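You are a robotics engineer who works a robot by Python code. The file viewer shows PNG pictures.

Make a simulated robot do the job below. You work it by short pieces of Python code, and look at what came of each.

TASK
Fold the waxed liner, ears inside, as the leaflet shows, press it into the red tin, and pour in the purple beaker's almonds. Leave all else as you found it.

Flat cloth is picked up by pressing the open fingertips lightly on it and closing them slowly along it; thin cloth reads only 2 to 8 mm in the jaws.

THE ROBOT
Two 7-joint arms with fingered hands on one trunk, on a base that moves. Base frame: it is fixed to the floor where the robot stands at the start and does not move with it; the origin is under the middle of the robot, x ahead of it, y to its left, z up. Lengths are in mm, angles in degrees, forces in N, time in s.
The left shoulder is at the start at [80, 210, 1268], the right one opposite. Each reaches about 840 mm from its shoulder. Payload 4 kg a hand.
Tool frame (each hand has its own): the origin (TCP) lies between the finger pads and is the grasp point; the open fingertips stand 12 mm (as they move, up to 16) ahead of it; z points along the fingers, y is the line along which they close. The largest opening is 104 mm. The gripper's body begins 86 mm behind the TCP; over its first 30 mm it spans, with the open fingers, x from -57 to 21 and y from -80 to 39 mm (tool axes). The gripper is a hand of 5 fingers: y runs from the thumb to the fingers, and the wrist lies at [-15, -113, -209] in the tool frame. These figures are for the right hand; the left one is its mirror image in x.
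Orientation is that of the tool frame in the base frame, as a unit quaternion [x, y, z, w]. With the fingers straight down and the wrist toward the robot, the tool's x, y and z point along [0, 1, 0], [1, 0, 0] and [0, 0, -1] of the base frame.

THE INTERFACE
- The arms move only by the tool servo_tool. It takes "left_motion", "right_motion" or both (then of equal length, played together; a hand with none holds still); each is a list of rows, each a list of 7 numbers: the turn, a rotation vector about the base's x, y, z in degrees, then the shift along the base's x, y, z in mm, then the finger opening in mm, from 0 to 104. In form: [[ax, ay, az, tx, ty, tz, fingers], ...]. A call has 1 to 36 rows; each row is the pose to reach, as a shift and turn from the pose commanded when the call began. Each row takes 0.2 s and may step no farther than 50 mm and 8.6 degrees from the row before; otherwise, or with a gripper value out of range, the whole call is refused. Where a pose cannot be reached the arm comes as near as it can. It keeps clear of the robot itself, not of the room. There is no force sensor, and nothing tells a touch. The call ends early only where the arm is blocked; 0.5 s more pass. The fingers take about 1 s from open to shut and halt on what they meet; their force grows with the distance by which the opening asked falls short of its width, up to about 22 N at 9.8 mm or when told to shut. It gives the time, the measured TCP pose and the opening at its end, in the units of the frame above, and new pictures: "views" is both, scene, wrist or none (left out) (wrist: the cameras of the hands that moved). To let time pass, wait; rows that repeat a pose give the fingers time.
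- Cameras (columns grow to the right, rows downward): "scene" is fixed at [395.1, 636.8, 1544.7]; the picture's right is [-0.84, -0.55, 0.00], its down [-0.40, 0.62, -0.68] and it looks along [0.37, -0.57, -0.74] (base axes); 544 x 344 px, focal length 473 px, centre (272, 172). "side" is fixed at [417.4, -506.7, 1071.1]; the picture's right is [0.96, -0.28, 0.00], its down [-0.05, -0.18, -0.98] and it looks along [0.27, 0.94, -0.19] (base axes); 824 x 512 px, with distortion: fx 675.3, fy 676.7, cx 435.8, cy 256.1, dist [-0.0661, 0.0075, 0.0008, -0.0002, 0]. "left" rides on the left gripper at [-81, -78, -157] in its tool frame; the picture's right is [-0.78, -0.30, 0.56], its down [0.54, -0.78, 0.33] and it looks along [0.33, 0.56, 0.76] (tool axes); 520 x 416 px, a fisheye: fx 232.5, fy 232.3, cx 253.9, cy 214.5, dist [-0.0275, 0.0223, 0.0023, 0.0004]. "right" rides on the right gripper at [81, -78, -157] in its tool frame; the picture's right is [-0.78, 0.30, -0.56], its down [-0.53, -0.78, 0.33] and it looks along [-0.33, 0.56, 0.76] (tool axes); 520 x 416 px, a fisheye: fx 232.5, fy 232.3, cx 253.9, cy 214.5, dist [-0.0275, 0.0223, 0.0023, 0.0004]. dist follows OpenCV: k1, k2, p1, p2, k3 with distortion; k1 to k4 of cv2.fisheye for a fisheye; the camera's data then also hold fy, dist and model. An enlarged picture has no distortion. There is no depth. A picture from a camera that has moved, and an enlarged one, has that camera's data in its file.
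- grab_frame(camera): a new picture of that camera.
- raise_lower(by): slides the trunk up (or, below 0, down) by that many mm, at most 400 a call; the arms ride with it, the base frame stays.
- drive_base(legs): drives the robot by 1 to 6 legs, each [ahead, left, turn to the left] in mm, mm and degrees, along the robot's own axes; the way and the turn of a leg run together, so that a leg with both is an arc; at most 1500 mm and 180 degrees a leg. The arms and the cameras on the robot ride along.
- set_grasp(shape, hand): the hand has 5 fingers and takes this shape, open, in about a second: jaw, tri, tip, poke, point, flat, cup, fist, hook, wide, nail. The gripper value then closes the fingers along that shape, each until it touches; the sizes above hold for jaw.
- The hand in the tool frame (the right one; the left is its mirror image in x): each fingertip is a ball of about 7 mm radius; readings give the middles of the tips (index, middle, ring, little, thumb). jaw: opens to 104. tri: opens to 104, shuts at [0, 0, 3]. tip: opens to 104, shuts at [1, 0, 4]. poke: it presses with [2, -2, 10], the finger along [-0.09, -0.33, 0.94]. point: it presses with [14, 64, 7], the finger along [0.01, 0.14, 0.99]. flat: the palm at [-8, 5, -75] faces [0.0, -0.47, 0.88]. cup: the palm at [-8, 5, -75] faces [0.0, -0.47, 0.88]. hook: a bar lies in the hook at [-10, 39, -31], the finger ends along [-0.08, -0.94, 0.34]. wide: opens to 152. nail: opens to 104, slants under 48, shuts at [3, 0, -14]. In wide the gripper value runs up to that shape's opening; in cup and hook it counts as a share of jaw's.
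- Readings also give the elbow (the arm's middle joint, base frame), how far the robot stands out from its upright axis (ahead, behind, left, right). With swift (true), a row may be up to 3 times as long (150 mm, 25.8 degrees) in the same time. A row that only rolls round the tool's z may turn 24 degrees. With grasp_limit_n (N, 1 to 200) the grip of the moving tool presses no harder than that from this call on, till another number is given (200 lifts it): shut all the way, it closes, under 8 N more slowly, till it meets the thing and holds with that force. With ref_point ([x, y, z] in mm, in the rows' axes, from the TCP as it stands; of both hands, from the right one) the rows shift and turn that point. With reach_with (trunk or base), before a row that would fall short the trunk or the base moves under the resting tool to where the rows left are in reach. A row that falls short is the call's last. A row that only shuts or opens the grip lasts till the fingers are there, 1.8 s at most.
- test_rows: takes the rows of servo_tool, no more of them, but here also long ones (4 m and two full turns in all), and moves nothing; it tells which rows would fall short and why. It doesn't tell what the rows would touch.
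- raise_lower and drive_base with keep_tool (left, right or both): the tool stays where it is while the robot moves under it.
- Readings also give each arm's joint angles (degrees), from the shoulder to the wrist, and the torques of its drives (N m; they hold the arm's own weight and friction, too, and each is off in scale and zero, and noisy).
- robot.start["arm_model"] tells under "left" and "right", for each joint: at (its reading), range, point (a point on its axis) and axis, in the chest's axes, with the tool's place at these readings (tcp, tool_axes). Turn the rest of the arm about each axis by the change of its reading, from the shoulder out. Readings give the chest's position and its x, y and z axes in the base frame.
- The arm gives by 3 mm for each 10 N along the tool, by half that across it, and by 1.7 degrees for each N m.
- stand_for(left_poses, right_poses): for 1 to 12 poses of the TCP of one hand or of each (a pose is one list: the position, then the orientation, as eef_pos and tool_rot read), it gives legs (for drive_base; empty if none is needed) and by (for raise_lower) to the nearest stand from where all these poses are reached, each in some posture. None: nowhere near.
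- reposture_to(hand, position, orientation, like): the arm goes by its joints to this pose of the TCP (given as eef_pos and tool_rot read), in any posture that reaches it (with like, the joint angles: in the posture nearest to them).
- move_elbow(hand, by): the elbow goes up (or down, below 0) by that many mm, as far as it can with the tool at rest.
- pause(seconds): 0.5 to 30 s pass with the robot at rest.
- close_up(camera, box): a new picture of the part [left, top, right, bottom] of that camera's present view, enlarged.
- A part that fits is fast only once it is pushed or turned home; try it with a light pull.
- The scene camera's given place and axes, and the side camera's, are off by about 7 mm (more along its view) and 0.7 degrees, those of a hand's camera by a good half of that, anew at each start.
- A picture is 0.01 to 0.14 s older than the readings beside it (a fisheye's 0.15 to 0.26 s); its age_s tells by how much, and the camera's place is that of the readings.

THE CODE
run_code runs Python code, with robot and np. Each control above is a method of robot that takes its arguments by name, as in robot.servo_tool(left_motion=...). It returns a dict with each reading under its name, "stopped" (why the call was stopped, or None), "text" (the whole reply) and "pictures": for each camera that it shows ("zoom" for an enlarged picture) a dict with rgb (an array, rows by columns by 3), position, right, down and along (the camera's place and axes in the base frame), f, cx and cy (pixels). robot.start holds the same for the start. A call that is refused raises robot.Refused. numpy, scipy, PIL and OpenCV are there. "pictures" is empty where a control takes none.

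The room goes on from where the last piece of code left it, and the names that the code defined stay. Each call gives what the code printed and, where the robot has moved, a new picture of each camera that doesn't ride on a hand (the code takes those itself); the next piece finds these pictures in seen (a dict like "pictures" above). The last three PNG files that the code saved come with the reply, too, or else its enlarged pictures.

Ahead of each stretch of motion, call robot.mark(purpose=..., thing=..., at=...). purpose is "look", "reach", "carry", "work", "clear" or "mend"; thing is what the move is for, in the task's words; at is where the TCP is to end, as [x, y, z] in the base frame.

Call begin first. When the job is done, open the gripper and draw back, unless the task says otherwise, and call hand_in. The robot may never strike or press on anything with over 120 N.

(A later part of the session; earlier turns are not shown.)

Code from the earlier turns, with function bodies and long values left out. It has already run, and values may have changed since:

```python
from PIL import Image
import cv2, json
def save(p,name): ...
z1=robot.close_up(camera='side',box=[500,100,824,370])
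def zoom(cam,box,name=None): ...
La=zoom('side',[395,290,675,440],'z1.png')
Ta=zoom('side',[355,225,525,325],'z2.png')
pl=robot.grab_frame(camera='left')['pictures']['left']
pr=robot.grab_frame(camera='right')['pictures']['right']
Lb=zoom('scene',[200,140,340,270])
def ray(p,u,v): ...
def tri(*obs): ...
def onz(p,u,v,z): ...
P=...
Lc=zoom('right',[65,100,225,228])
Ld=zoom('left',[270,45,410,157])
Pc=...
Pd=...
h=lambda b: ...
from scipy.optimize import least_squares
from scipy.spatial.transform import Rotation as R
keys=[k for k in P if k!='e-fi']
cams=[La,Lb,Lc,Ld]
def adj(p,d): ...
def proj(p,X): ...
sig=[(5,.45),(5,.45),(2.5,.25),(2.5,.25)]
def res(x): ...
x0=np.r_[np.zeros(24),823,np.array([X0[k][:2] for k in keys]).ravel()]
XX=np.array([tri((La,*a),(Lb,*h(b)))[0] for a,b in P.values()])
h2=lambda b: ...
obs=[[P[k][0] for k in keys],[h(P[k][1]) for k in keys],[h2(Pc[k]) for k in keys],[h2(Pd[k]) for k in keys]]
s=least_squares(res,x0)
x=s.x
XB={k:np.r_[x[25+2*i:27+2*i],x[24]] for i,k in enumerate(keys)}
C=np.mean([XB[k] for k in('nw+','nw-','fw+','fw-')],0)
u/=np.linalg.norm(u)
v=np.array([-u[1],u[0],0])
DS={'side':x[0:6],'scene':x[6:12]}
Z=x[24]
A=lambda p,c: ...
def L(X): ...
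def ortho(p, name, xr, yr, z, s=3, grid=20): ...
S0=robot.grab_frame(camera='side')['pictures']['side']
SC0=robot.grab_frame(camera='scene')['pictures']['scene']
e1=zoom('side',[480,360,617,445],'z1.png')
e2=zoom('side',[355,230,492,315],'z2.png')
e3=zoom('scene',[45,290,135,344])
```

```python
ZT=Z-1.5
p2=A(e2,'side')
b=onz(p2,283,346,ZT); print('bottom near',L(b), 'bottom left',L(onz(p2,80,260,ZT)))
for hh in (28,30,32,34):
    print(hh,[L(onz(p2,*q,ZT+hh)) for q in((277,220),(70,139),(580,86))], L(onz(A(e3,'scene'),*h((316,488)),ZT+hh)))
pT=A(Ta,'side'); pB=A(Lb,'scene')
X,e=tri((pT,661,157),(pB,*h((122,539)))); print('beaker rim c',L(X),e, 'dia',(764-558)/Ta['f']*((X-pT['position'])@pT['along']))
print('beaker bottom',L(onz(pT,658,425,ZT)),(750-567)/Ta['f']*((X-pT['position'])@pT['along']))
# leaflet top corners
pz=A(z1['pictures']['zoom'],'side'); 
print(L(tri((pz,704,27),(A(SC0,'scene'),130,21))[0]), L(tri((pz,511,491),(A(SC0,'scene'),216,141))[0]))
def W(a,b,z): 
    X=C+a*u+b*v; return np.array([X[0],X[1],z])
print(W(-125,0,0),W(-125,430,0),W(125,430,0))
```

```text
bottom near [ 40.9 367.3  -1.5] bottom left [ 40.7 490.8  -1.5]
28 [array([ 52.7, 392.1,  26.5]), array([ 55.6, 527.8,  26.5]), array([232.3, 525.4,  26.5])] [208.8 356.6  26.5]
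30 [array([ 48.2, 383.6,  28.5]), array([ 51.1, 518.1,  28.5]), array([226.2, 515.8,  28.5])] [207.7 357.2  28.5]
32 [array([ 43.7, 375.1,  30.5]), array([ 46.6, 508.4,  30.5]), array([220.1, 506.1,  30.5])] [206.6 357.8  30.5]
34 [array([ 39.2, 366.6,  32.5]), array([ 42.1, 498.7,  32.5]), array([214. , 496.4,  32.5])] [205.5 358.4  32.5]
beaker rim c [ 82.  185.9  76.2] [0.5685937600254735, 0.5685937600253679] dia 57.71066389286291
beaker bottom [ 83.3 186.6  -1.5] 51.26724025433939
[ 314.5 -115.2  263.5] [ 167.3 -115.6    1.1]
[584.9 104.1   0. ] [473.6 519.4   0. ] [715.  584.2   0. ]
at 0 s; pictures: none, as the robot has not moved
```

```python
AM=robot.start['arm_model']
def fk(hand,q,full=False):
    m=AM[hand]; Rm=np.eye(3); t=np.zeros(3); pts=[]
    for i in range(7):
        a=np.array(m['axis'][i]);a=a/np.linalg.norm(a); p=np.array(m['point'][i])
        pts.append(Rm@p+t)
        Ri=R.from_rotvec(a*np.radians(q[i]-m['at'][i])).as_matrix()
        t=t+Rm@(p-Ri@p); Rm=Rm@Ri
    T=Rm@np.array(m['tcp'])+t; Ro=Rm@np.array(m['tool_axes']).T
    return (T,Ro,np.array(pts)) if full else (T,Ro)
def ik(hand,pos,Ro,q0=None,margin=3):
    m=AM[hand]; rg=np.array(m['range']); lo,hi=rg[:,0]+margin,rg[:,1]-margin
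    q0=np.clip(np.array(m['at'] if q0 is None else q0,float),lo+.1,hi-.1)
    def f(q):
        T,Rr=fk(hand,q)
        return np.r_[T-pos,np.degrees(R.from_matrix(Rr@Ro.T).as_rotvec())*3,(q-q0)*0.01]
    s=least_squares(f,q0,bounds=(lo,hi)); return s.x,np.linalg.norm(s.fun[:3]),np.linalg.norm(s.fun[3:6])/3
RD=np.array([[0,1,0],[1,0,0],[0,0,-1.]]).T
def Rz(a): return R.from_euler('z',a,degrees=True).as_matrix()
def Rx(a): return R.from_euler('x',a,degrees=True).as_matrix()
def Ry(a): return R.from_euler('y',a,degrees=True).as_matrix()
for su,sv,sz in((-500,50,1268),(-540,50,1268),(-500,50,1200)):
  print('stand',su,sv,sz)
  for hand,pt,Ro in (('right',(-73,-100,815),RD),('right',(73,-100,815),RD),('left',(-73,100,815),RD),('left',(73,100,815),RD),
     ('right',(0,-100,815),Rz(90)@RD),('left',(0,100,815),Rz(-90)@RD),('right',(73,-100,815),Ry(25)@RD),('right',(-73,-100,815),Ry(-25)@RD),('left',(123,428,850),Rz(-90)@RD),('left',(123,428,850),Rz(90)@RD),('left',(123,428,850),RD),('right',(123,428,850),Rz(90)@RD)):
    q,e1_,e2_=ik(hand,np.array(pt)-[su,sv,sz],Ro); print(hand,pt,q,round(e1_,1),round(e2_,1))
```

```text
stand -500 50 1268
right (-73, -100, 815) [-15.1  -7.    3.6 102.9  -7.6 -59.9  13.3] 0.0 0.0
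right (73, -100, 815) [ -8.   20.6   1.6  73.8  -5.2 -57.8   7.6] 0.0 0.0
left (-73, 100, 815) [  6.4   0.2 -37.9  96.7 -20.  -65.6  34.8] 0.0 0.0
left (73, 100, 815) [ -5.9  26.5 -23.1  67.7  -8.3 -59.9  31.9] 0.0 0.0
right (0, -100, 815) [  3.   31.8   6.9  58.5  33.  -95.5 -97. ] 0.0 0.0
left (0, 100, 815) [  3.8  32.3 -17.5  58.7  45.8 -83.3 -81.1] 0.0 0.0
right (73, -100, 815) [ -6.7  41.4   2.7  49.   -2.8 -78.5   4.7] 0.0 0.0
right (-73, -100, 815) [-11.2 -22.6  -3.  100.6 -38.6 -21.   42.3] 0.0 0.0
left (123, 428, 850) [  26.6   68.6   -0.     5.    32.5  -82.  -122.4] 22.4 10.1
left (123, 428, 850) [ 11.5  55.6 -22.2  27.6 -18.9 -82.5  94. ] 0.0 0.0
left (123, 428, 850) [ 26.5  38.6  -6.8  54.8  18.8 -59.  -24.6] 0.0 0.0
right (123, 428, 850) [-43.5  66.9  12.    5.   27.8 -27.4 -71. ] 96.4 23.5
stand -540 50 1268
right (-73, -100, 815) [-12.9   0.8   3.5  96.1  -6.6 -60.5  10.7] 0.0 0.0
right (73, -100, 815) [ -6.6  28.4   0.7  63.3  -4.8 -55.    7.3] 0.0 0.0
left (-73, 100, 815) [  2.3   8.  -33.6  90.  -15.7 -65.5  34.9] 0.0 0.0
left (73, 100, 815) [ -8.1  33.8 -20.   56.9  -6.6 -56.1  30.3] 0.0 0.0
right (0, -100, 815) [  2.6  40.7   8.6  45.   30.9 -91.6 -99.7] 0.0 0.0
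left (0, 100, 815) [ -0.1  40.7 -12.5  45.2  45.2 -81.  -85.6] 0.0 0.0
right (73, -100, 815) [ -5.8  51.6   2.5  31.8  -3.  -71.6   4.7] 0.0 0.0
right (-73, -100, 815) [-14.  -14.9   0.7  95.9 -31.3 -22.9  35.7] 0.0 0.0
left (123, 428, 850) [  24.9   69.1   -0.7    5.    33.8  -76.2 -121.6] 35.0 15.5
left (123, 428, 850) [  7.1  67.4 -31.7   5.   -8.2 -70.9  98.1] 5.0 2.1
left (123, 428, 850) [ 23.7  47.1  -6.3  40.8  19.2 -53.4 -24.6] 0.0 0.0
right (123, 428, 850) [-40.9  67.   -8.    5.   47.6 -24.8 -72.3] 117.3 26.8
stand -500 50 1200
right (-73, -100, 815) [-14.2  -2.7   3.1 112.9  -6.8 -74.   10.9] 0.0 0.0
right (73, -100, 815) [ -8.2  23.9   1.8  82.9  -4.8 -70.1   6.4] 0.0 0.0
left (-73, 100, 815) [  3.2   5.3 -36.8 106.3 -16.9 -79.4  32.8] 0.0 0.0
left (73, 100, 815) [ -5.1  29.7 -23.3  76.9  -5.9 -71.7  29.2] 0.0 0.0
right (0, -100, 815) [   3.2   34.2    6.    68.1   34.5 -105.1  -89.6] 0.0 0.0
left (0, 100, 815) [  4.9  34.9 -18.2  68.3  46.6 -92.1 -73.2] 0.0 0.0
right (73, -100, 815) [ -6.9  44.    2.9  57.9  -3.  -90.    4.3] 0.0 0.0
right (-73, -100, 815) [-18.1 -22.9   1.3 113.8 -27.5 -33.3  32.1] 0.0 0.0
left (123, 428, 850) [  26.8   74.7   -0.2    5.    32.8  -90.1 -118.8] 15.7 7.3
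left (123, 428, 850) [ 12.5  56.4 -19.2  39.1 -21.  -92.9  87.2] 0.0 0.0
left (123, 428, 850) [ 26.9  41.8  -7.1  63.   17.8 -69.9 -21. ] 0.0 0.0
right (123, 428, 850) [-43.   72.5  13.4   5.   22.7 -33.4 -66. ] 78.3 22.4
at 0 s; pictures: none, as the robot has not moved
```

```python
robot.mark(purpose='reach',thing='waxed liner',at=W(-73,-100,900).tolist())
r=robot.drive_base(legs=[[230,57,14.8]]); print(r['text'])
r=robot.set_grasp(shape='nail',hand='right')
r=robot.set_grasp(shape='nail',hand='left'); print(r['text'])
```

```text
time_s: 2.6
left_eef_pos: [491.0, 526.4, 1030.8]
left_tool_rot: [0.613, 0.79, -0.001, 0.0]
left_opening: 103.8
left_shape: jaw
left_fingertips: [[-5.5, 57.8, 2.5], [11.5, 58.6, 4.5], [27.9, 59.7, 0.3], [42.7, 56.9, -18.6], [-0.1, -59.0, 2.5]]
left_joint angles: [44.4, 20.4, -0.1, 126.2, 27.8, -115.4, -25.1]
left_joint torques: [0.53, 6.38, -0.04, 3.37, 0.47, 0.86, -0.02]
left_elbow: [298.0, 383.6, 983.0]
right_eef_pos: [749.9, 187.2, 1071.6]
right_tool_rot: [0.612, 0.791, -0.002, 0.001]
right_opening: 103.5
right_shape: jaw
right_fingertips: [[6.4, 58.5, 2.9], [-10.7, 58.8, 4.0], [-28.0, 59.2, -0.1], [-43.2, 56.7, -18.2], [-0.1, -59.5, 2.2]]
right_joint angles: [-21.9, 44.2, -5.2, 96.3, -12.7, -106.3, 19.5]
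right_joint torques: [-0.29, 11.04, -0.04, 4.06, -0.24, 0.7, -0.03]
right_elbow: [515.9, 16.0, 1038.7]
trunk travel left (down, up): [-643.0, 197.0]
robot x, y, heading: [231.3, 88.2, 14.6]
stands out: [606.0, 270.0, 422.0, 293.0]
chest position: [230.4, 89.1, 1268.1]
chest axes: [[0.9687, 0.2483, -0.0023], [-0.2483, 0.9687, -0.0009], [0.002, 0.0015, 1.0]]
time_s: 4.5
left_eef_pos: [490.8, 526.3, 1030.7]
left_tool_rot: [0.613, 0.79, -0.001, 0.0]
left_opening: 101.6
left_shape: nail
left_fingertips: [[-0.1, 55.8, 2.8], [9.4, -2.8, -42.7], [24.5, -5.6, -49.1], [37.4, -8.8, -55.1], [-0.1, -59.0, 2.5]]
left_joint angles: [44.4, 20.4, -0.1, 126.2, 27.8, -115.4, -25.1]
left_joint torques: [0.06, 6.94, -0.41, 3.05, 0.34, 0.93, 0.0]
left_elbow: [298.0, 383.6, 983.0]
right_eef_pos: [749.7, 187.1, 1071.7]
right_tool_rot: [0.612, 0.791, -0.002, 0.001]
right_opening: 97.8
right_shape: nail
right_fingertips: [[-0.4, 58.4, 1.7], [-9.7, -3.8, -47.2], [-25.2, -7.6, -54.7], [-36.0, -7.9, -62.7], [0.0, -60.0, 1.7]]
right_joint angles: [-21.9, 44.2, -5.2, 96.2, -12.7, -106.3, 19.4]
right_joint torques: [0.23, 11.68, 0.28, 3.99, -0.2, 0.78, -0.04]
right_elbow: [515.9, 16.0, 1038.7]
trunk travel left (down, up): [-643.0, 197.0]
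robot x, y, heading: [231.3, 88.1, 14.6]
stands out: [597.0, 270.0, 422.0, 293.0]
chest position: [230.2, 89.0, 1268.1]
chest axes: [[0.9687, 0.2483, -0.0022], [-0.2483, 0.9687, -0.0009], [0.0019, 0.0014, 1.0]]
at 5 s; pictures: scene, side
```

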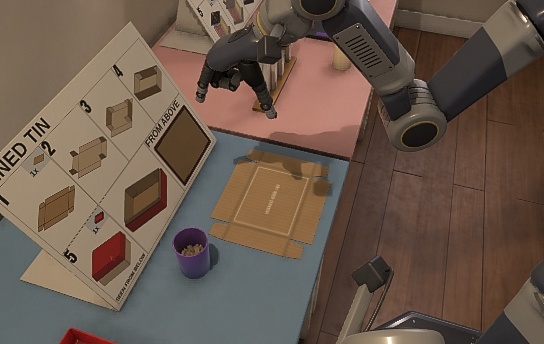

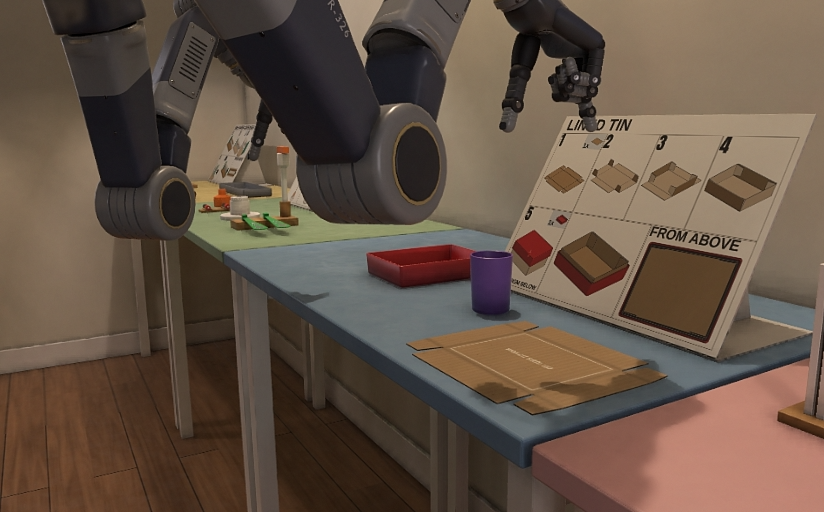

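```python
TH=np.degrees(np.arctan2(u[1],u[0])); RL=Rz(TH); O=np.array([C[0],C[1],ZT])
toW=lambda p:O+RL@np.array(p,float)
toL=lambda X:RL.T@(np.array(X,float)-O)
last=r
CMD={}
def meas(hand,r=None):
    r=r or last
    return toL(r[hand+'_eef_pos']),RL.T@R.from_quat(r[hand+'_tool_rot']).as_matrix(),r[hand+'_opening']
def sync(hand,op=None):
    p,Ro,o=meas(hand); CMD[hand]=(p,Ro,o if op is None else op)
sync('left',104);sync('right',104)
def tips(hand,r=None):
    r=r or last; p,Ro,o=meas(hand,r); return p+np.array(r[hand+'_fingertips'])@Ro.T
def seg(a,b,n,ease=False):
    out=[]; rv=R.from_matrix(b[1]@a[1].T).as_rotvec()
    for i in range(1,n+1):
        t=i/n
        if ease: t=0.5*t+0.5*(3*t*t-2*t**3)
        out.append((np.array(a[0])+(np.array(b[0],float)-a[0])*t,R.from_rotvec(rv*t).as_matrix()@a[1],a[2]+(b[2]-a[2])*t))
    return out
def path(hand,*wps):
    cur=CMD[hand]; out=[]
    for w in wps:
        b=(np.array(w[0],float),w[1],w[2]); out+=seg(cur,b,w[3],len(w)>4 and w[4]); cur=b
    return out
def rows(hand,poses):
    p0,R0,_=CMD[hand]
    return [list(map(float,np.r_[np.degrees(RL@R.from_matrix(Ro@R0.T).as_rotvec()),RL@(np.array(p)-p0),np.clip(o,0,152)])) for p,Ro,o in poses]
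def status(hand):
    p,Ro,o=meas(hand); c=CMD[hand]
    print(hand,'pos',p,'err',p-c[0],'rot err',np.degrees(R.from_matrix(Ro@c[1].T).as_rotvec()),'open',o,'/',round(c[2],1),'idx',tips(hand)[0],'thumb',tips(hand)[4])
    print('   q',last[hand+'_joint angles'],'tq',last[hand+'_joint torques'])
def play(left=None,right=None,test=False,**kw):
    global last
    if left and right:
        n=max(len(left),len(right)); left=left+[left[-1]]*(n-len(left)); right=right+[right[-1]]*(n-len(right))
    a={}
    if left: a['left_motion']=rows('left',left)
    if right: a['right_motion']=rows('right',right)
    if test:
        t=robot.test_rows(**a); print(t['text']); return t
    last=robot.servo_tool(**a,**kw)
    if left: CMD['left']=left[-1]
    if right: CMD['right']=right[-1]
    print('t',last['time_s'],'stopped',last['stopped'])
    if last['stopped'] or 'short' in last['text']: print(last['text'])
    if left: status('left')
    if right: status('right')
    return last
def look(cam,pt,half,name=None,scale=1):
    # zoom on liner-frame point pt, half-width in mm
    p=robot.grab_frame(camera=cam)['pictures'][cam]
    if cam in DS: p=A(p,cam)
    X=toW(pt); c=proj(p,X)[0]; d=np.linalg.norm(X-p['position']); w=half*p['f']/d
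    H,Wd=p['rgb'].shape[:2]; hh=w*(H/Wd if cam in DS else 1)
    box=[max(0,c[0]-w),max(0,c[1]-hh),min(Wd,c[0]+w),min(H,c[1]+hh)]
    z=zoom(cam,[int(round(b)) for b in box])
    if cam in DS: z=A(z,cam)
    if name:
        im=Image.fromarray(z['rgb']); 
        if scale!=1: im=im.resize((int(im.width*scale),int(im.height*scale)),Image.LANCZOS)
        im.save(name)
    return z
print(CMD['right'][0],CMD['left'][0])
robot.mark(purpose='reach',thing='waxed liner, near right ear',at=toW((-72,-101,30)).tolist())
play(right=path('right',((-72,-101,30),RD,46,9,True)))
n1=look('side',(-72,-101,30),70,'z1.png')
n2=look('right',(-72,-101,20),80,'z2.png',1.5)
n3=look('scene',(-72,-101,30),100,'z3.png',1.5)
print(last['right_fingertips'])
```

```text
[ 55.7  37.5 247.7] [-106.6  432.2  206.7]
t 7.4 stopped None
right pos [ -73.6 -102.    30.7] err [-1.6 -1.   0.7] rot err [-0.1  0.1 -0.1] open 44.9 / 46.0 idx [ -43.7 -100.8   44.3] thumb [-104.1 -101.3   44.7]
   q [-8.9, -11.4, 2.8, 114.4, -3.3, -66.3, 6.1] tq [0.15, 3.38, 0.33, 6.06, -0.03, 0.71, -0.01]
[[1.2, 29.9, -13.6], [-9.0, -2.5, -46.8], [-25.2, -7.6, -54.7], [-36.0, -7.9, -62.7], [0.6, -30.5, -13.9]]
at 7 s; pictures: scene, side, z1.png, z2.png, z3.png
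```

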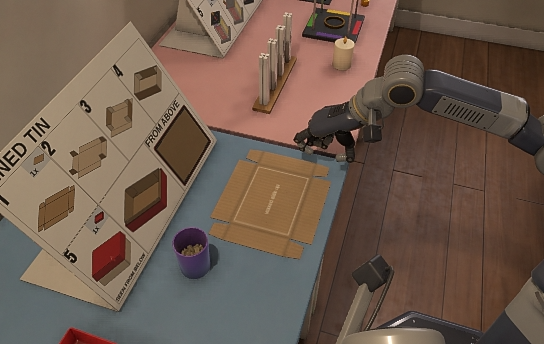

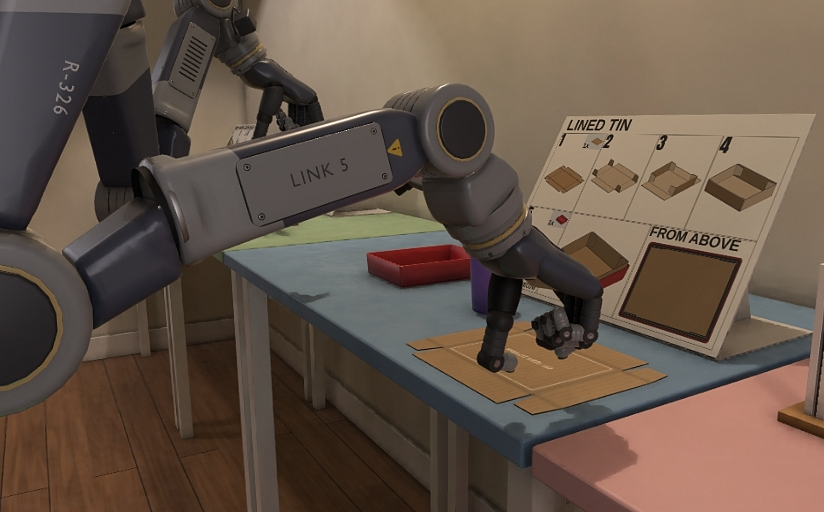

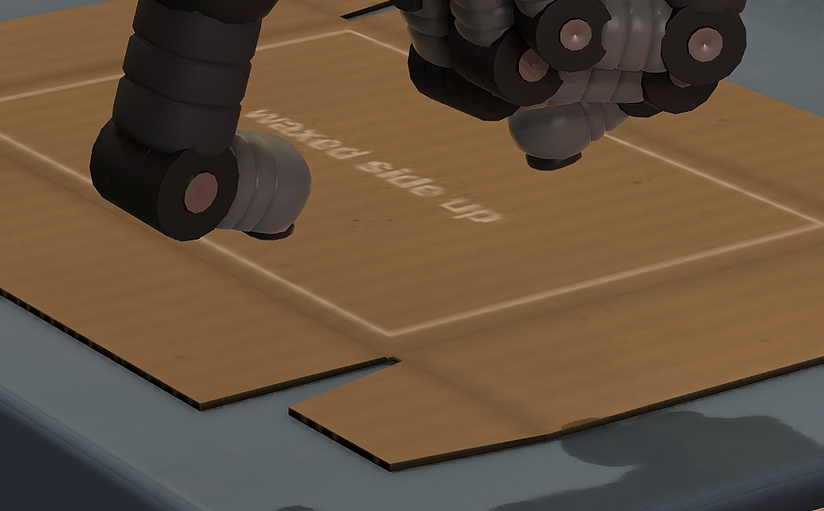

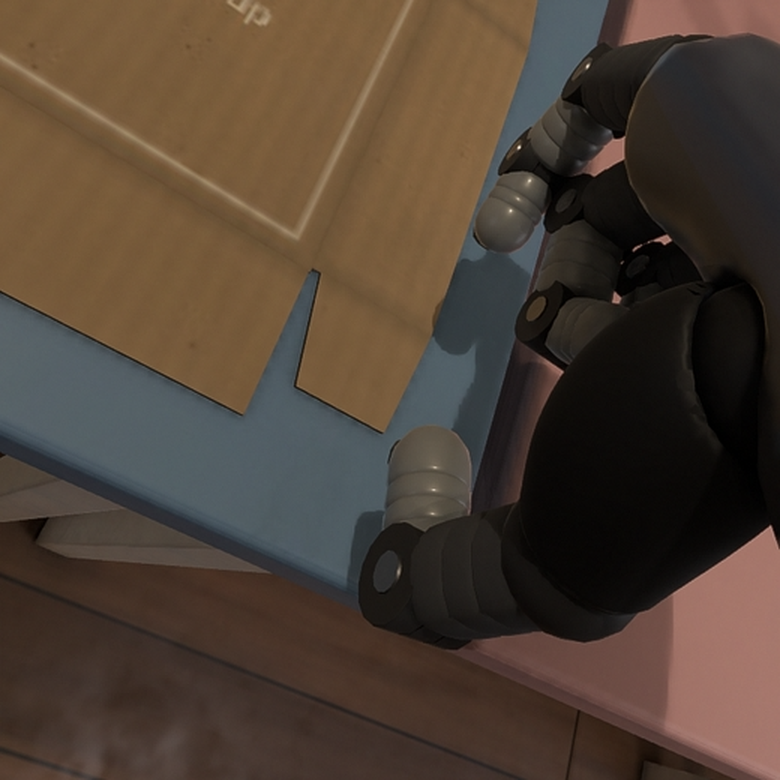

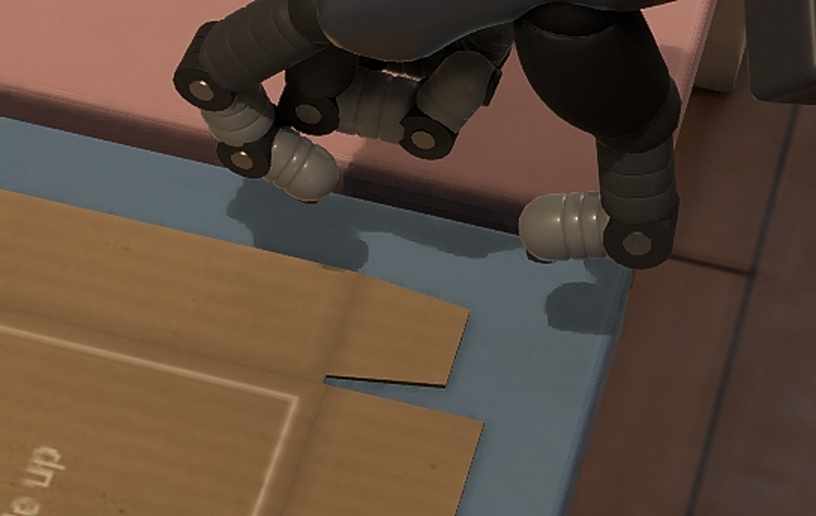

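```python
def draw(p,pts,name,scale=1,rad=None):
    im=np.array(Image.fromarray(p['rgb']).resize((int(p['rgb'].shape[1]*scale),int(p['rgb'].shape[0]*scale)),Image.LANCZOS))
    for i,q in enumerate(pts):
        X=toW(q); c=(proj(p,X)[0]+.5)*scale-.5
        cv2.circle(im,tuple(int(round(a)) for a in c),2,(0,255,0),-1)
        if rad and rad[i]: cv2.circle(im,tuple(int(round(a)) for a in c),int(rad[i]*p['f']*scale/((X-p['position'])@p['along'])),(0,255,0),1)
    Image.fromarray(im).save(name)
T=tips('right'); pts=[T[0],T[4]]+[toL(XB[k]) for k in('nw-','e-ni','e-no','r-n')]
n1b=look('side',(-72,-101,40),55)
draw(n1b,pts,'z1.png',1.3,[7,7,0,0,0,0]); draw(n2,pts,'z2.png',1.5,[7,7,0,0,0,0]); draw(n3,pts,'z3.png',1.5,[7,7,0,0,0,0])
```

```text
at 7 s; pictures: z1.png, z2.png, z3.png
```

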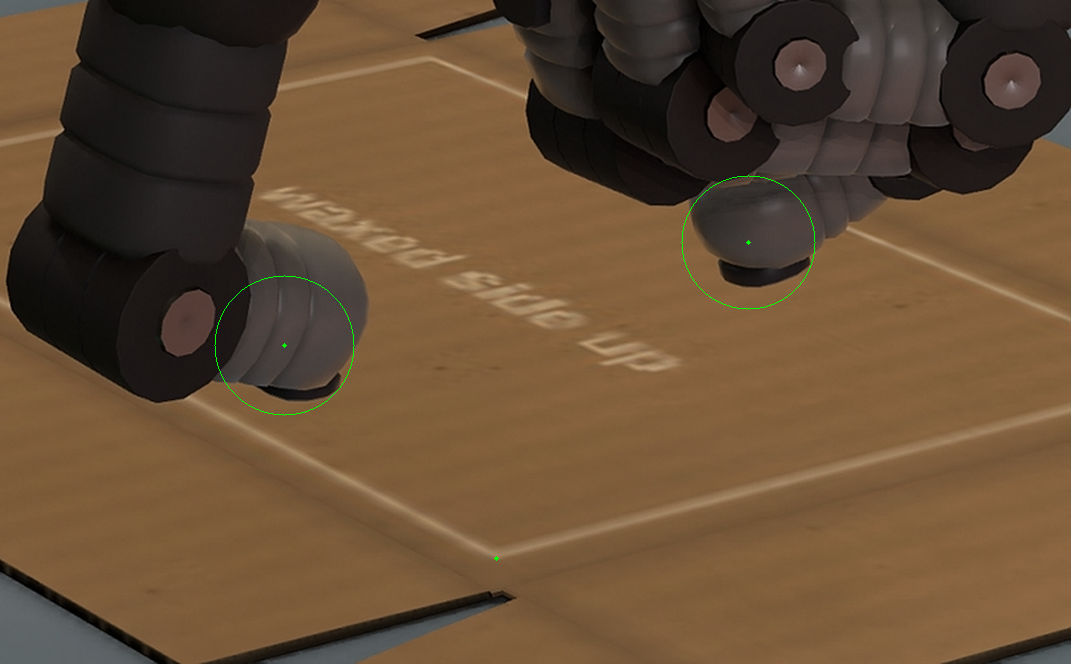

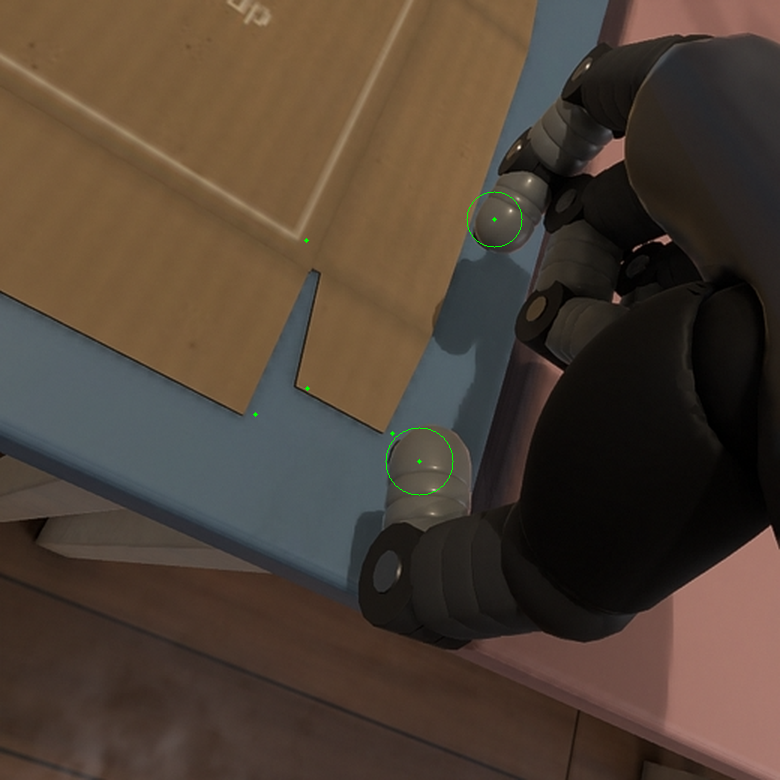

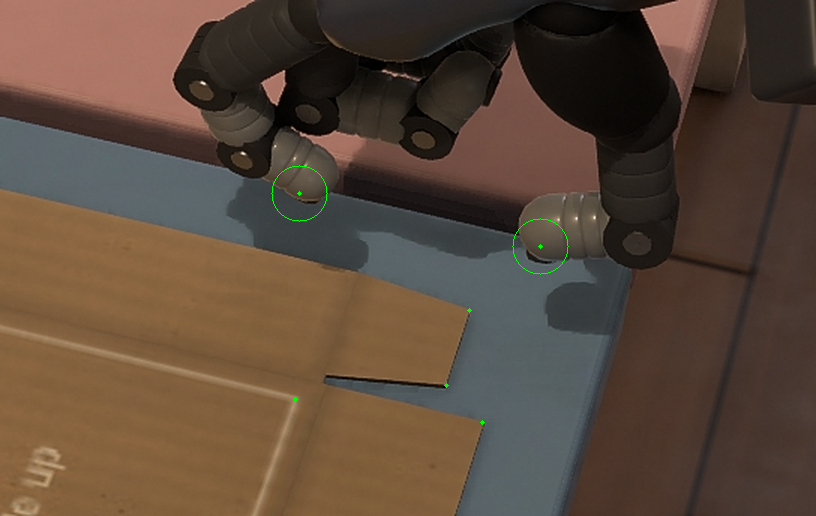

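```python
def unadj(p,cam):
    d=DS[cam]; q=dict(p); Rm=R.from_rotvec(np.radians(d[3:6])).as_matrix().T
    q['position']=p['position']-d[:3]
    for n in('right','down','along'): q[n]=Rm@p[n]
    return q
def adjc(p,d):  # correction in the camera's own axes
    B=np.array([p['right'],p['down'],p['along']]).T
    return adj(p,np.r_[B@d[:3],B@d[3:]])
sc=lambda q,s:((q[0]+.5)/s-.5,(q[1]+.5)/s-.5)
TW=[toW(T[0]),toW(T[4])]
OB=[] # (camname, picture, key or world point, pixel, sigma px)
for i,(cn,c) in enumerate(zip(('side','scene','right','left'),cams)):
    for k,o in zip(keys,obs[i]): OB.append((cn,c,k,o,0.8))
for k,o in (('nw-',(244,414)),('e-ni',(296,386)),('e-no',(382,432)),('r-n',(298,238))): OB.append(('right',n2,k,sc(o,1.5),0.8))
for cn,c,s_,oo,sg in (('side',unadj(n1b,'side'),1.3,((755,212),(287,305)),6),('scene',unadj(n3,'scene'),1.5,((311,174),(552,226)),2.5),('right',n2,1.5,((503,222),(428,467)),2.5)):
    for X,o in zip(TW,oo): OB.append((cn,c,X,sc(o,s_),sg))
CN=['side','scene','right','left']
def res2(x,show=False):
    r=[];z=x[24];XY=x[25:].reshape(-1,2)
    for cn,c,k,o,sg in OB:
        i=CN.index(cn); d=x[6*i:6*i+6]
        X=np.r_[XY[keys.index(k)],z] if isinstance(k,str) else k
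        e=(proj(adj(c,d) if i<2 else adjc(c,d),X)[0]-o)
        if show and (not isinstance(k,str) or c is n2): print(cn,e)
        r+=list(e/sg)
    for i in range(4): d=x[6*i:6*i+6]; r+=list(d[:3]/sig[i][0])+list(d[3:]/sig[i][1])
    return np.array(r)
s=least_squares(res2,x); x2=s.x; print(s.cost,x2[24]); print(np.round(x2[:24].reshape(4,6),2).tolist()); res2(x2,True)
XB2={k:np.r_[x2[25+2*i:27+2*i],x2[24]] for i,k in enumerate(keys)}
for k in keys: print(k,toL(XB2[k]))
```

```text
27.68192559586532 820.5116391058806
[[1.08, -0.6, -1.41, -0.07, 0.15, 0.22], [-4.19, -0.32, 2.46, 0.11, 0.42, -0.18], [-1.26, -0.23, 2.89, 0.11, -0.11, 0.04], [-1.39, 5.29, 1.92, -0.34, -0.13, 0.12]]
right [ 0.2 -0.5]
right [0.3 0.3]
right [ 0.4 -0.1]
right [-0.6  0.3]
side [-0.9 -3.3]
side [1.9 2.8]
scene [-0.9  0.3]
scene [-1.3  0.7]
right [-0.8  0.2]
right [-0.7  1.1]
nw+ [-98.6  82.8  -3.5]
nw- [-97.8 -77.   -3.5]
fw+ [101.1  83.3  -3.5]
fw- [102.4 -76.6  -3.5]
r+n [-52.3  75.7  -3.5]
r+f [55.4 76.  -3.5]
r-f [ 56.1 -69.7  -3.5]
r-n [-51.3 -70.1  -3.5]
e+no [-86.7 119.   -3.5]
e+ni [-86.5  92.4  -3.5]
e+fo [ 90.  119.1  -3.5]
e+fi [89.8 92.8 -3.5]
e-ni [-86.2 -86.4  -3.5]
e-no [ -85.9 -113.1   -3.5]
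e-fo [  90.5 -112.7   -3.5]
at 7 s; pictures: none, as the robot has not moved
```

```python
oldW={k:(toW(c[0]),RL@c[1],c[2]) for k,c in CMD.items()}
x=x2; XB=XB2; Z=x[24]; ZT=Z-1.5
C=np.mean([XB[k] for k in('nw+','nw-','fw+','fw-')],0)
u=XB['fw+']+XB['fw-']-XB['nw+']-XB['nw-'];u/=np.linalg.norm(u);v=np.array([-u[1],u[0],0])
TH=np.degrees(np.arctan2(u[1],u[0])); RL=Rz(TH); O=np.array([C[0],C[1],ZT]); print(C,TH)
DS={'side':x[0:6],'scene':x[6:12]}; DH={'right':x[12:18],'left':x[18:24]}
for k,c in oldW.items(): CMD[k]=(toL(c[0]),RL.T@c[1],c[2])
_look=look
def look(cam,pt,half,name=None,scale=1):
    z=_look(cam,pt,half,name,scale)
    return adjc(z,DH[cam]) if cam in DH else z
# make the commanded pose match what is reached in free air
p,Ro,o=meas('right'); CMD['right']=(p,Ro,46)
play(right=path('right',((-71,-102,4),RD,46,3),((-71,-102,-5),RD,46,3)))
n1=look('side',(-72,-102,10),55,'z1.png')
n2=look('right',(-72,-102,5),60,'z2.png',1.5)
print(last['right_fingertips'])
```

```text
[706.5 139.9 820.5] 15.138482308329952
t 8.9 stopped None
right pos [ -71.7 -101.7   -3.6] err [-0.7  0.3  1.4] rot err [ 0.  -0.3 -0.2] open 44.9 / 46.0 idx [ -41.8 -100.6   10.1] thumb [-102.2 -101.    10.2]
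   q [-9.0, -12.7, 2.3, 107.3, -4.0, -57.6, 7.4] tq [0.01, 2.14, 0.47, 6.0, -0.04, 0.75, -0.04]
[[1.2, 29.9, -13.6], [-9.0, -2.5, -46.8], [-25.2, -7.6, -54.7], [-36.0, -7.9, -62.7], [0.6, -30.5, -13.9]]
at 9 s; pictures: scene, side, z1.png, z2.png
```

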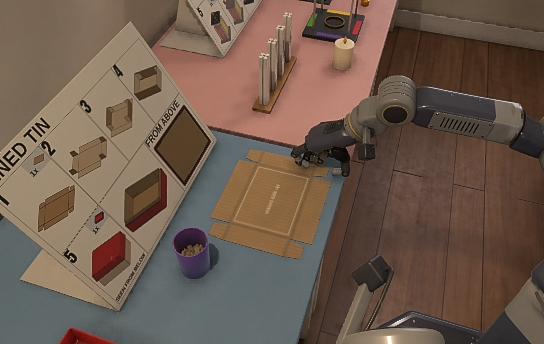

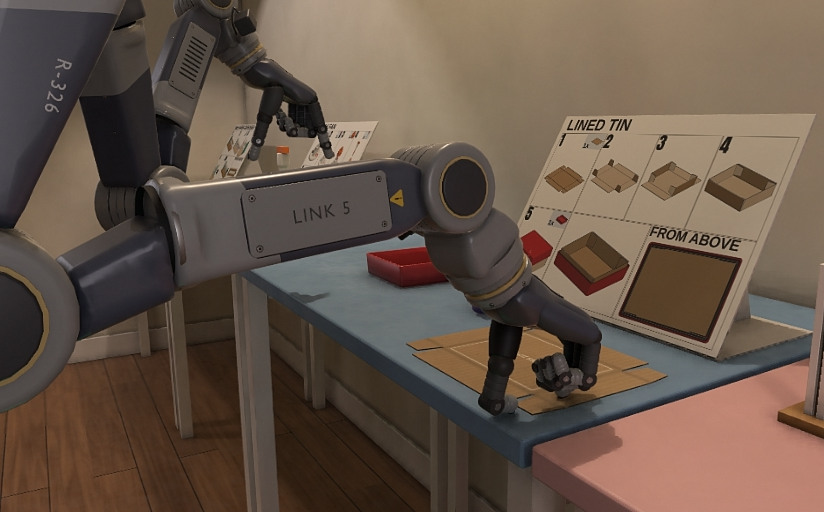

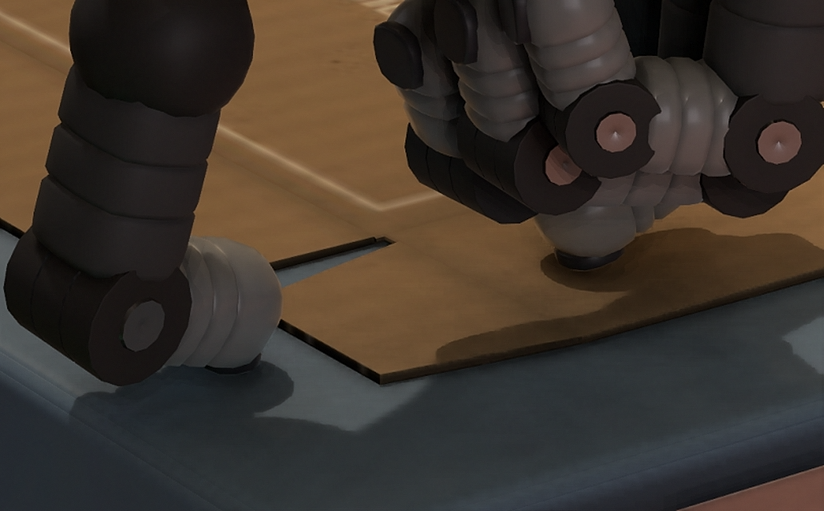

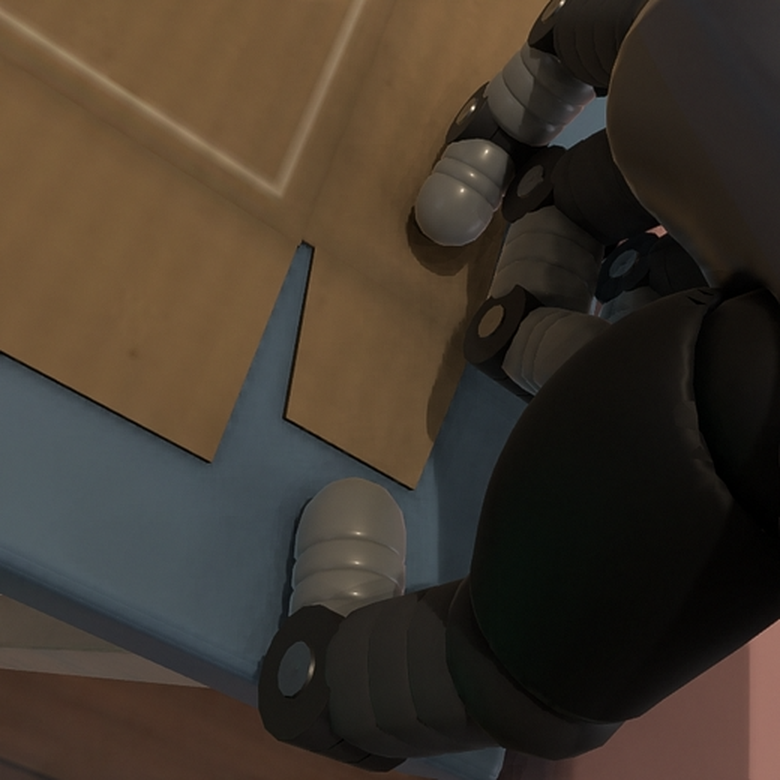

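```python
play(right=path('right',((-70,-102,-7.5),RD,46,2)))
n1=look('side',(-72,-102,10),55,'z1.png')
print(last['right_fingertips'])
```

```text
t 9.5 stopped None
right pos [ -68.9 -100.8   -5.3] err [1.1 1.2 2.2] rot err [ 0.1 -0.5 -0.2] open 43.9 / 46.0 idx [ -40.  -100.2    9.5] thumb [ -99.5 -100.1    8.3]
   q [-8.9, -12.5, 2.4, 106.9, -3.9, -57.1, 7.3] tq [0.33, 1.78, 0.72, 4.34, -0.04, 0.37, -0.1]
[[0.7, 29.1, -14.6], [-9.0, -2.5, -46.8], [-25.2, -7.6, -54.7], [-36.0, -7.9, -62.7], [0.6, -30.5, -13.9]]
at 9 s; pictures: scene, side, z1.png
```

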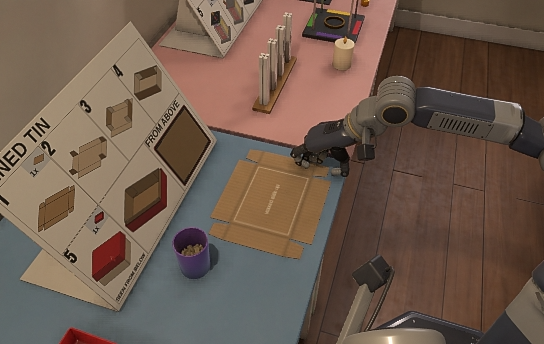

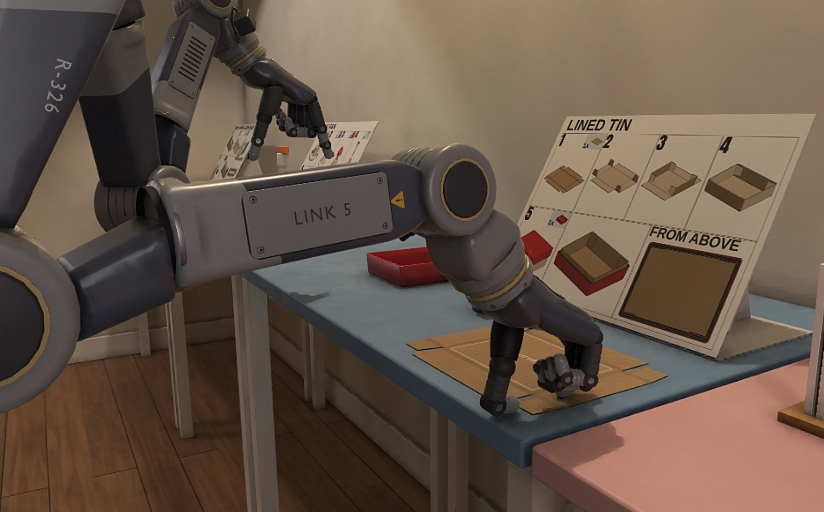

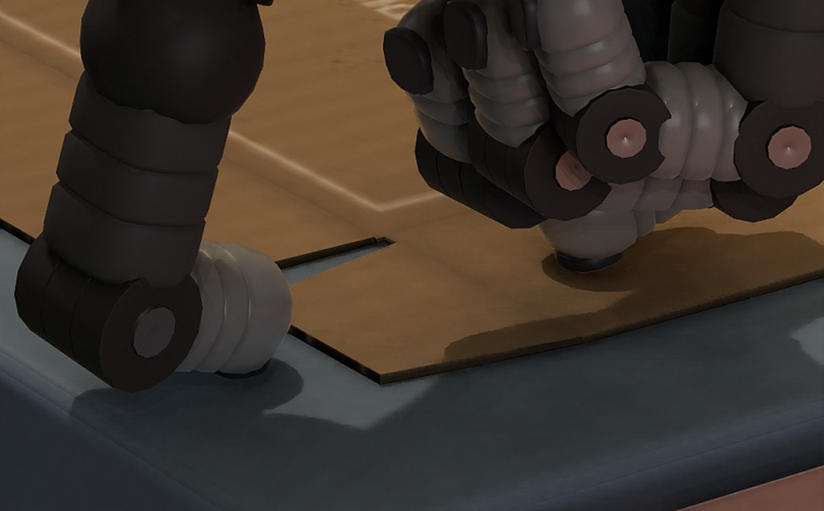

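```python
robot.mark(purpose='work',thing='waxed liner, near right ear',at=toW((-55,-102,0)).tolist())
play(right=path('right',((-63,-102,-7.5),RD,32,4)))
n1=look('side',(-72,-102,10),55,'z1.png')
n2=look('right',(-72,-102,5),60,'z2.png',1.5)
print(last['right_fingertips'])
```

```text
t 10.7 stopped None
right pos [ -61.4 -102.    -5.9] err [ 1.6 -0.   1.6] rot err [-0.  -0.3 -0.2] open 26.2 / 32.0 idx [-44.5 -99.3   9.6] thumb [ -79.8 -100.5    9.2]
   q [-8.9, -10.9, 2.5, 105.5, -3.8, -57.4, 7.0] tq [-0.06, 2.05, 0.51, 5.19, -0.07, 0.47, -0.02]
[[2.8, 17.0, -15.4], [-9.3, -3.7, -49.9], [-23.5, -7.5, -57.6], [-36.9, -7.3, -63.8], [1.5, -18.3, -15.2]]
at 11 s; pictures: scene, side, z1.png, z2.png
```

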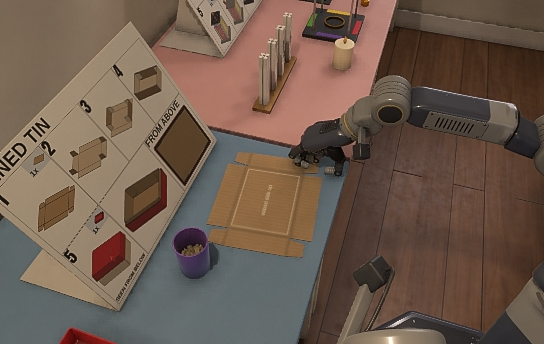

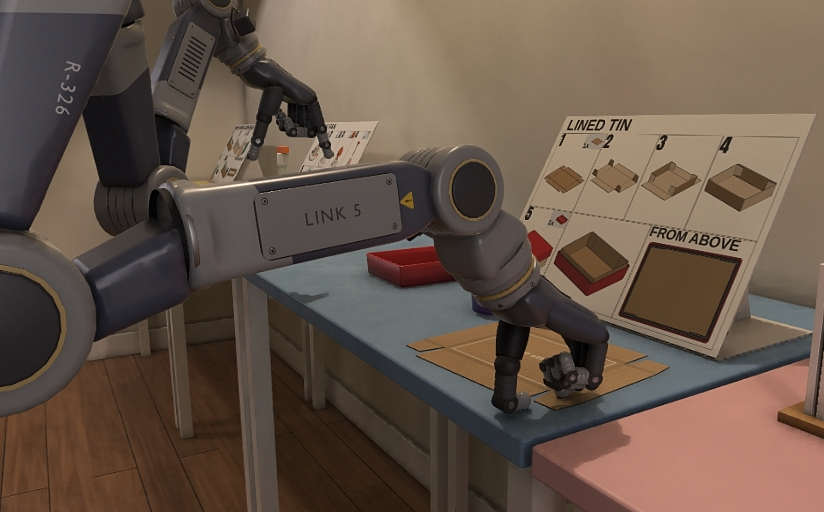

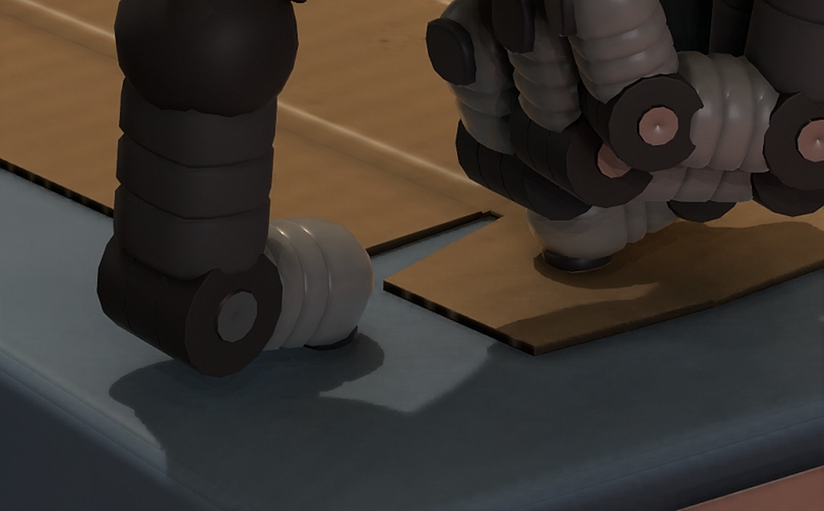

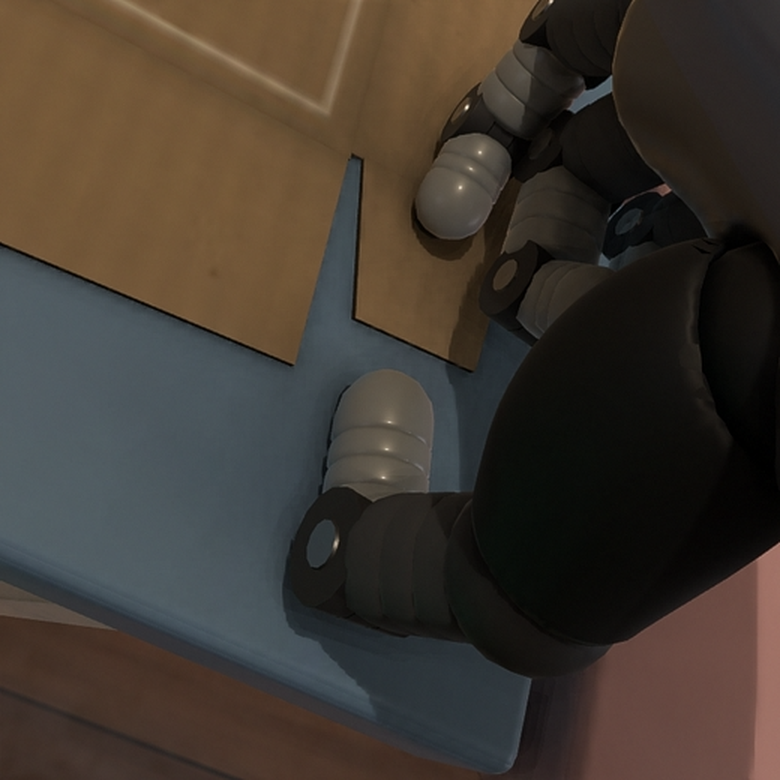

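```python
def triL(*obs):
    X,e=tri(*obs); return toL(X),np.round(e,1)
def onL(p,uu,vv,z): return toL(onz(p,uu,vv,ZT+z))
print(triL((n1,384,281),(n2,*sc((356,319),1.5))), triL((n1,535,346),(n2,*sc((474,370),1.5))))
print(onL(n1,384,281,1.5),onL(n1,535,346,1.5),onL(n2,*sc((356,319),1.5),1.5),onL(n2,*sc((474,370),1.5),1.5))
n3=look('scene',(0,-20,0),170)
ortho(n3,'z1.png',(-140,140),(-170,140),Z,s=3)
n4=look('side',(-72,-102,5),30,'z2.png')
n5=look('right',(-72,-102,3),25,'z3.png',1.5)
```

```text
(array([-69.2, -93.6,   2.2]), array([0.1, 0.1])) (array([ -65.9, -120.1,    2.3]), array([0.1, 0.1]))
[-68.2 -92.3   1.5] [ -64.9 -118.9    1.5] [-68.7 -94.    1.5] [ -65.4 -120.7    1.5]
at 11 s; pictures: z1.png, z2.png, z3.png
```

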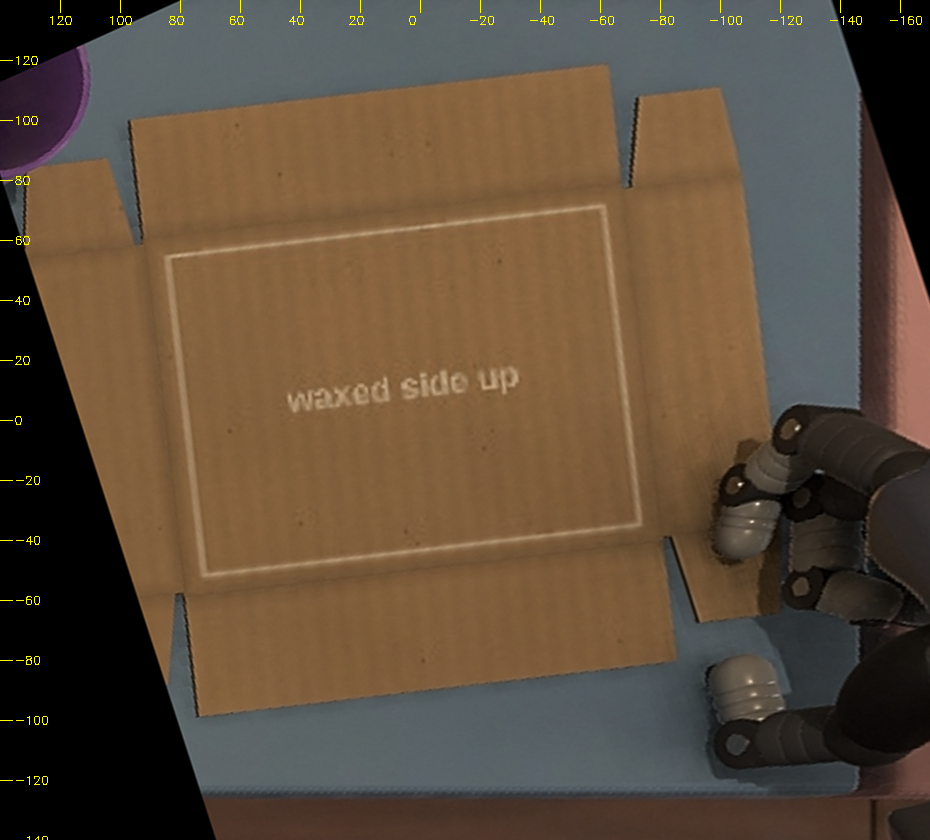

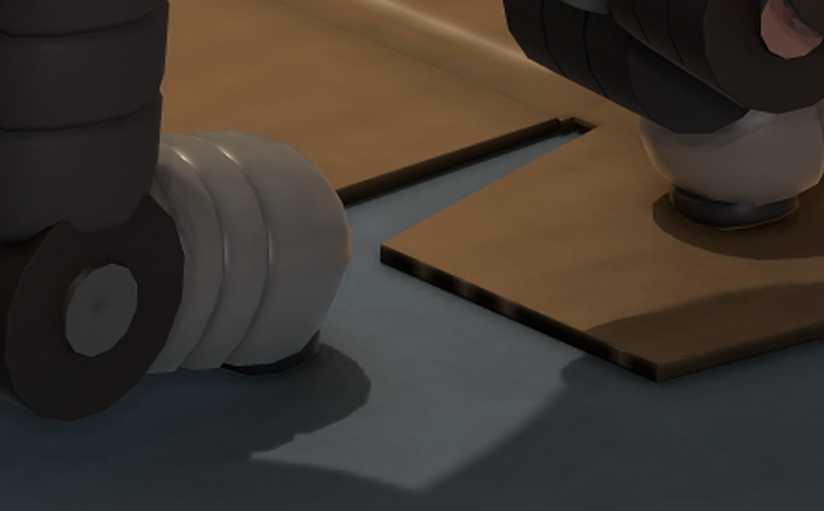

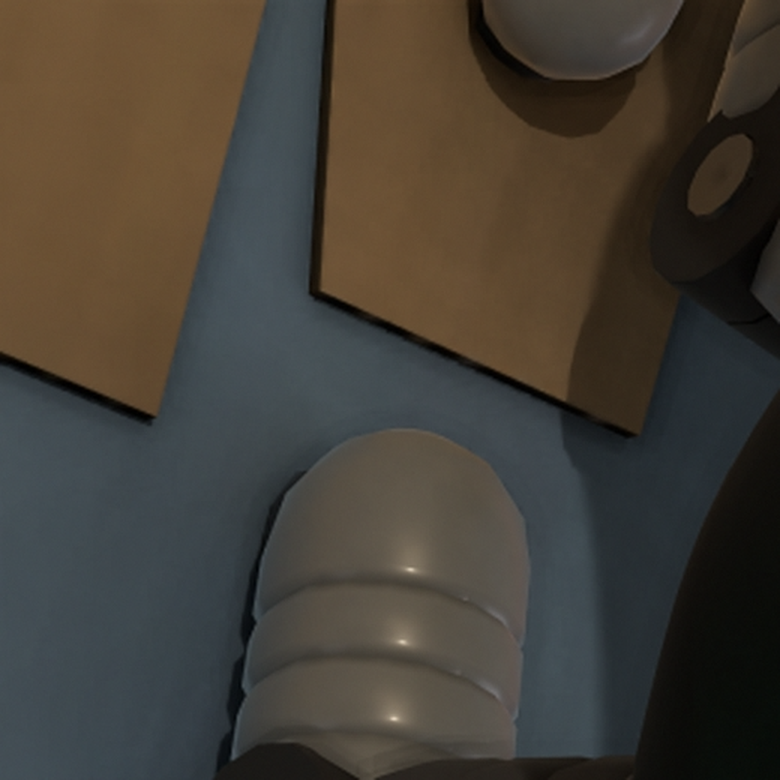

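```python
T=tips('right'); pts=[T[0],T[4]]
draw(n4,pts,'z1.png',1,[7,8.5]); draw(n2,pts,'z2.png',1.5,[7,8.5])
n6=look('scene',(-62,-100,5),60); draw(n6,pts,'z3.png',1.5,[7,8.5])
print(last['text'])
```

```text
time_s: 10.7
left_eef_pos: [490.9, 526.0, 1031.0]
left_tool_rot: [0.613, 0.79, -0.001, 0.0]
left_opening: 101.6
left_shape: nail
left_fingertips: [[-0.1, 55.8, 2.8], [8.6, -4.1, -47.3], [24.8, -7.4, -54.9], [35.8, -8.6, -61.3], [0.1, -59.8, 1.4]]
left_joint angles: [44.3, 20.5, -0.2, 126.0, 27.7, -115.3, -25.1]
left_joint torques: [0.26, 6.51, -0.26, 3.32, 0.38, 0.91, 0.0]
left_elbow: [299.2, 382.4, 980.4]
right_eef_pos: [673.9, 25.4, 813.1]
right_tool_rot: [0.609, 0.793, 0.002, 0.002]
right_opening: 26.2
right_shape: nail
right_fingertips: [[2.8, 17.0, -15.4], [-9.3, -3.7, -49.9], [-23.5, -7.5, -57.6], [-36.9, -7.3, -63.8], [1.5, -18.3, -15.2]]
right_joint angles: [-8.9, -10.9, 2.5, 105.5, -3.8, -57.4, 7.0]
right_joint torques: [-0.06, 2.05, 0.51, 5.19, -0.07, 0.47, -0.02]
right_elbow: [288.4, -126.7, 977.2]
right joints allow a turn about the tool's z of: [100.0, -220.0]
trunk travel left (down, up): [-643.0, 197.0]
robot x, y, heading: [231.3, 88.1, 14.6]
stands out: [477.0, 270.0, 422.0, 283.0]
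chest position: [230.5, 87.8, 1268.0]
chest axes: [[0.9687, 0.2483, -0.0013], [-0.2483, 0.9687, -0.0005], [0.0011, 0.0008, 1.0]]
at 11 s; pictures: z1.png, z2.png, z3.png
```

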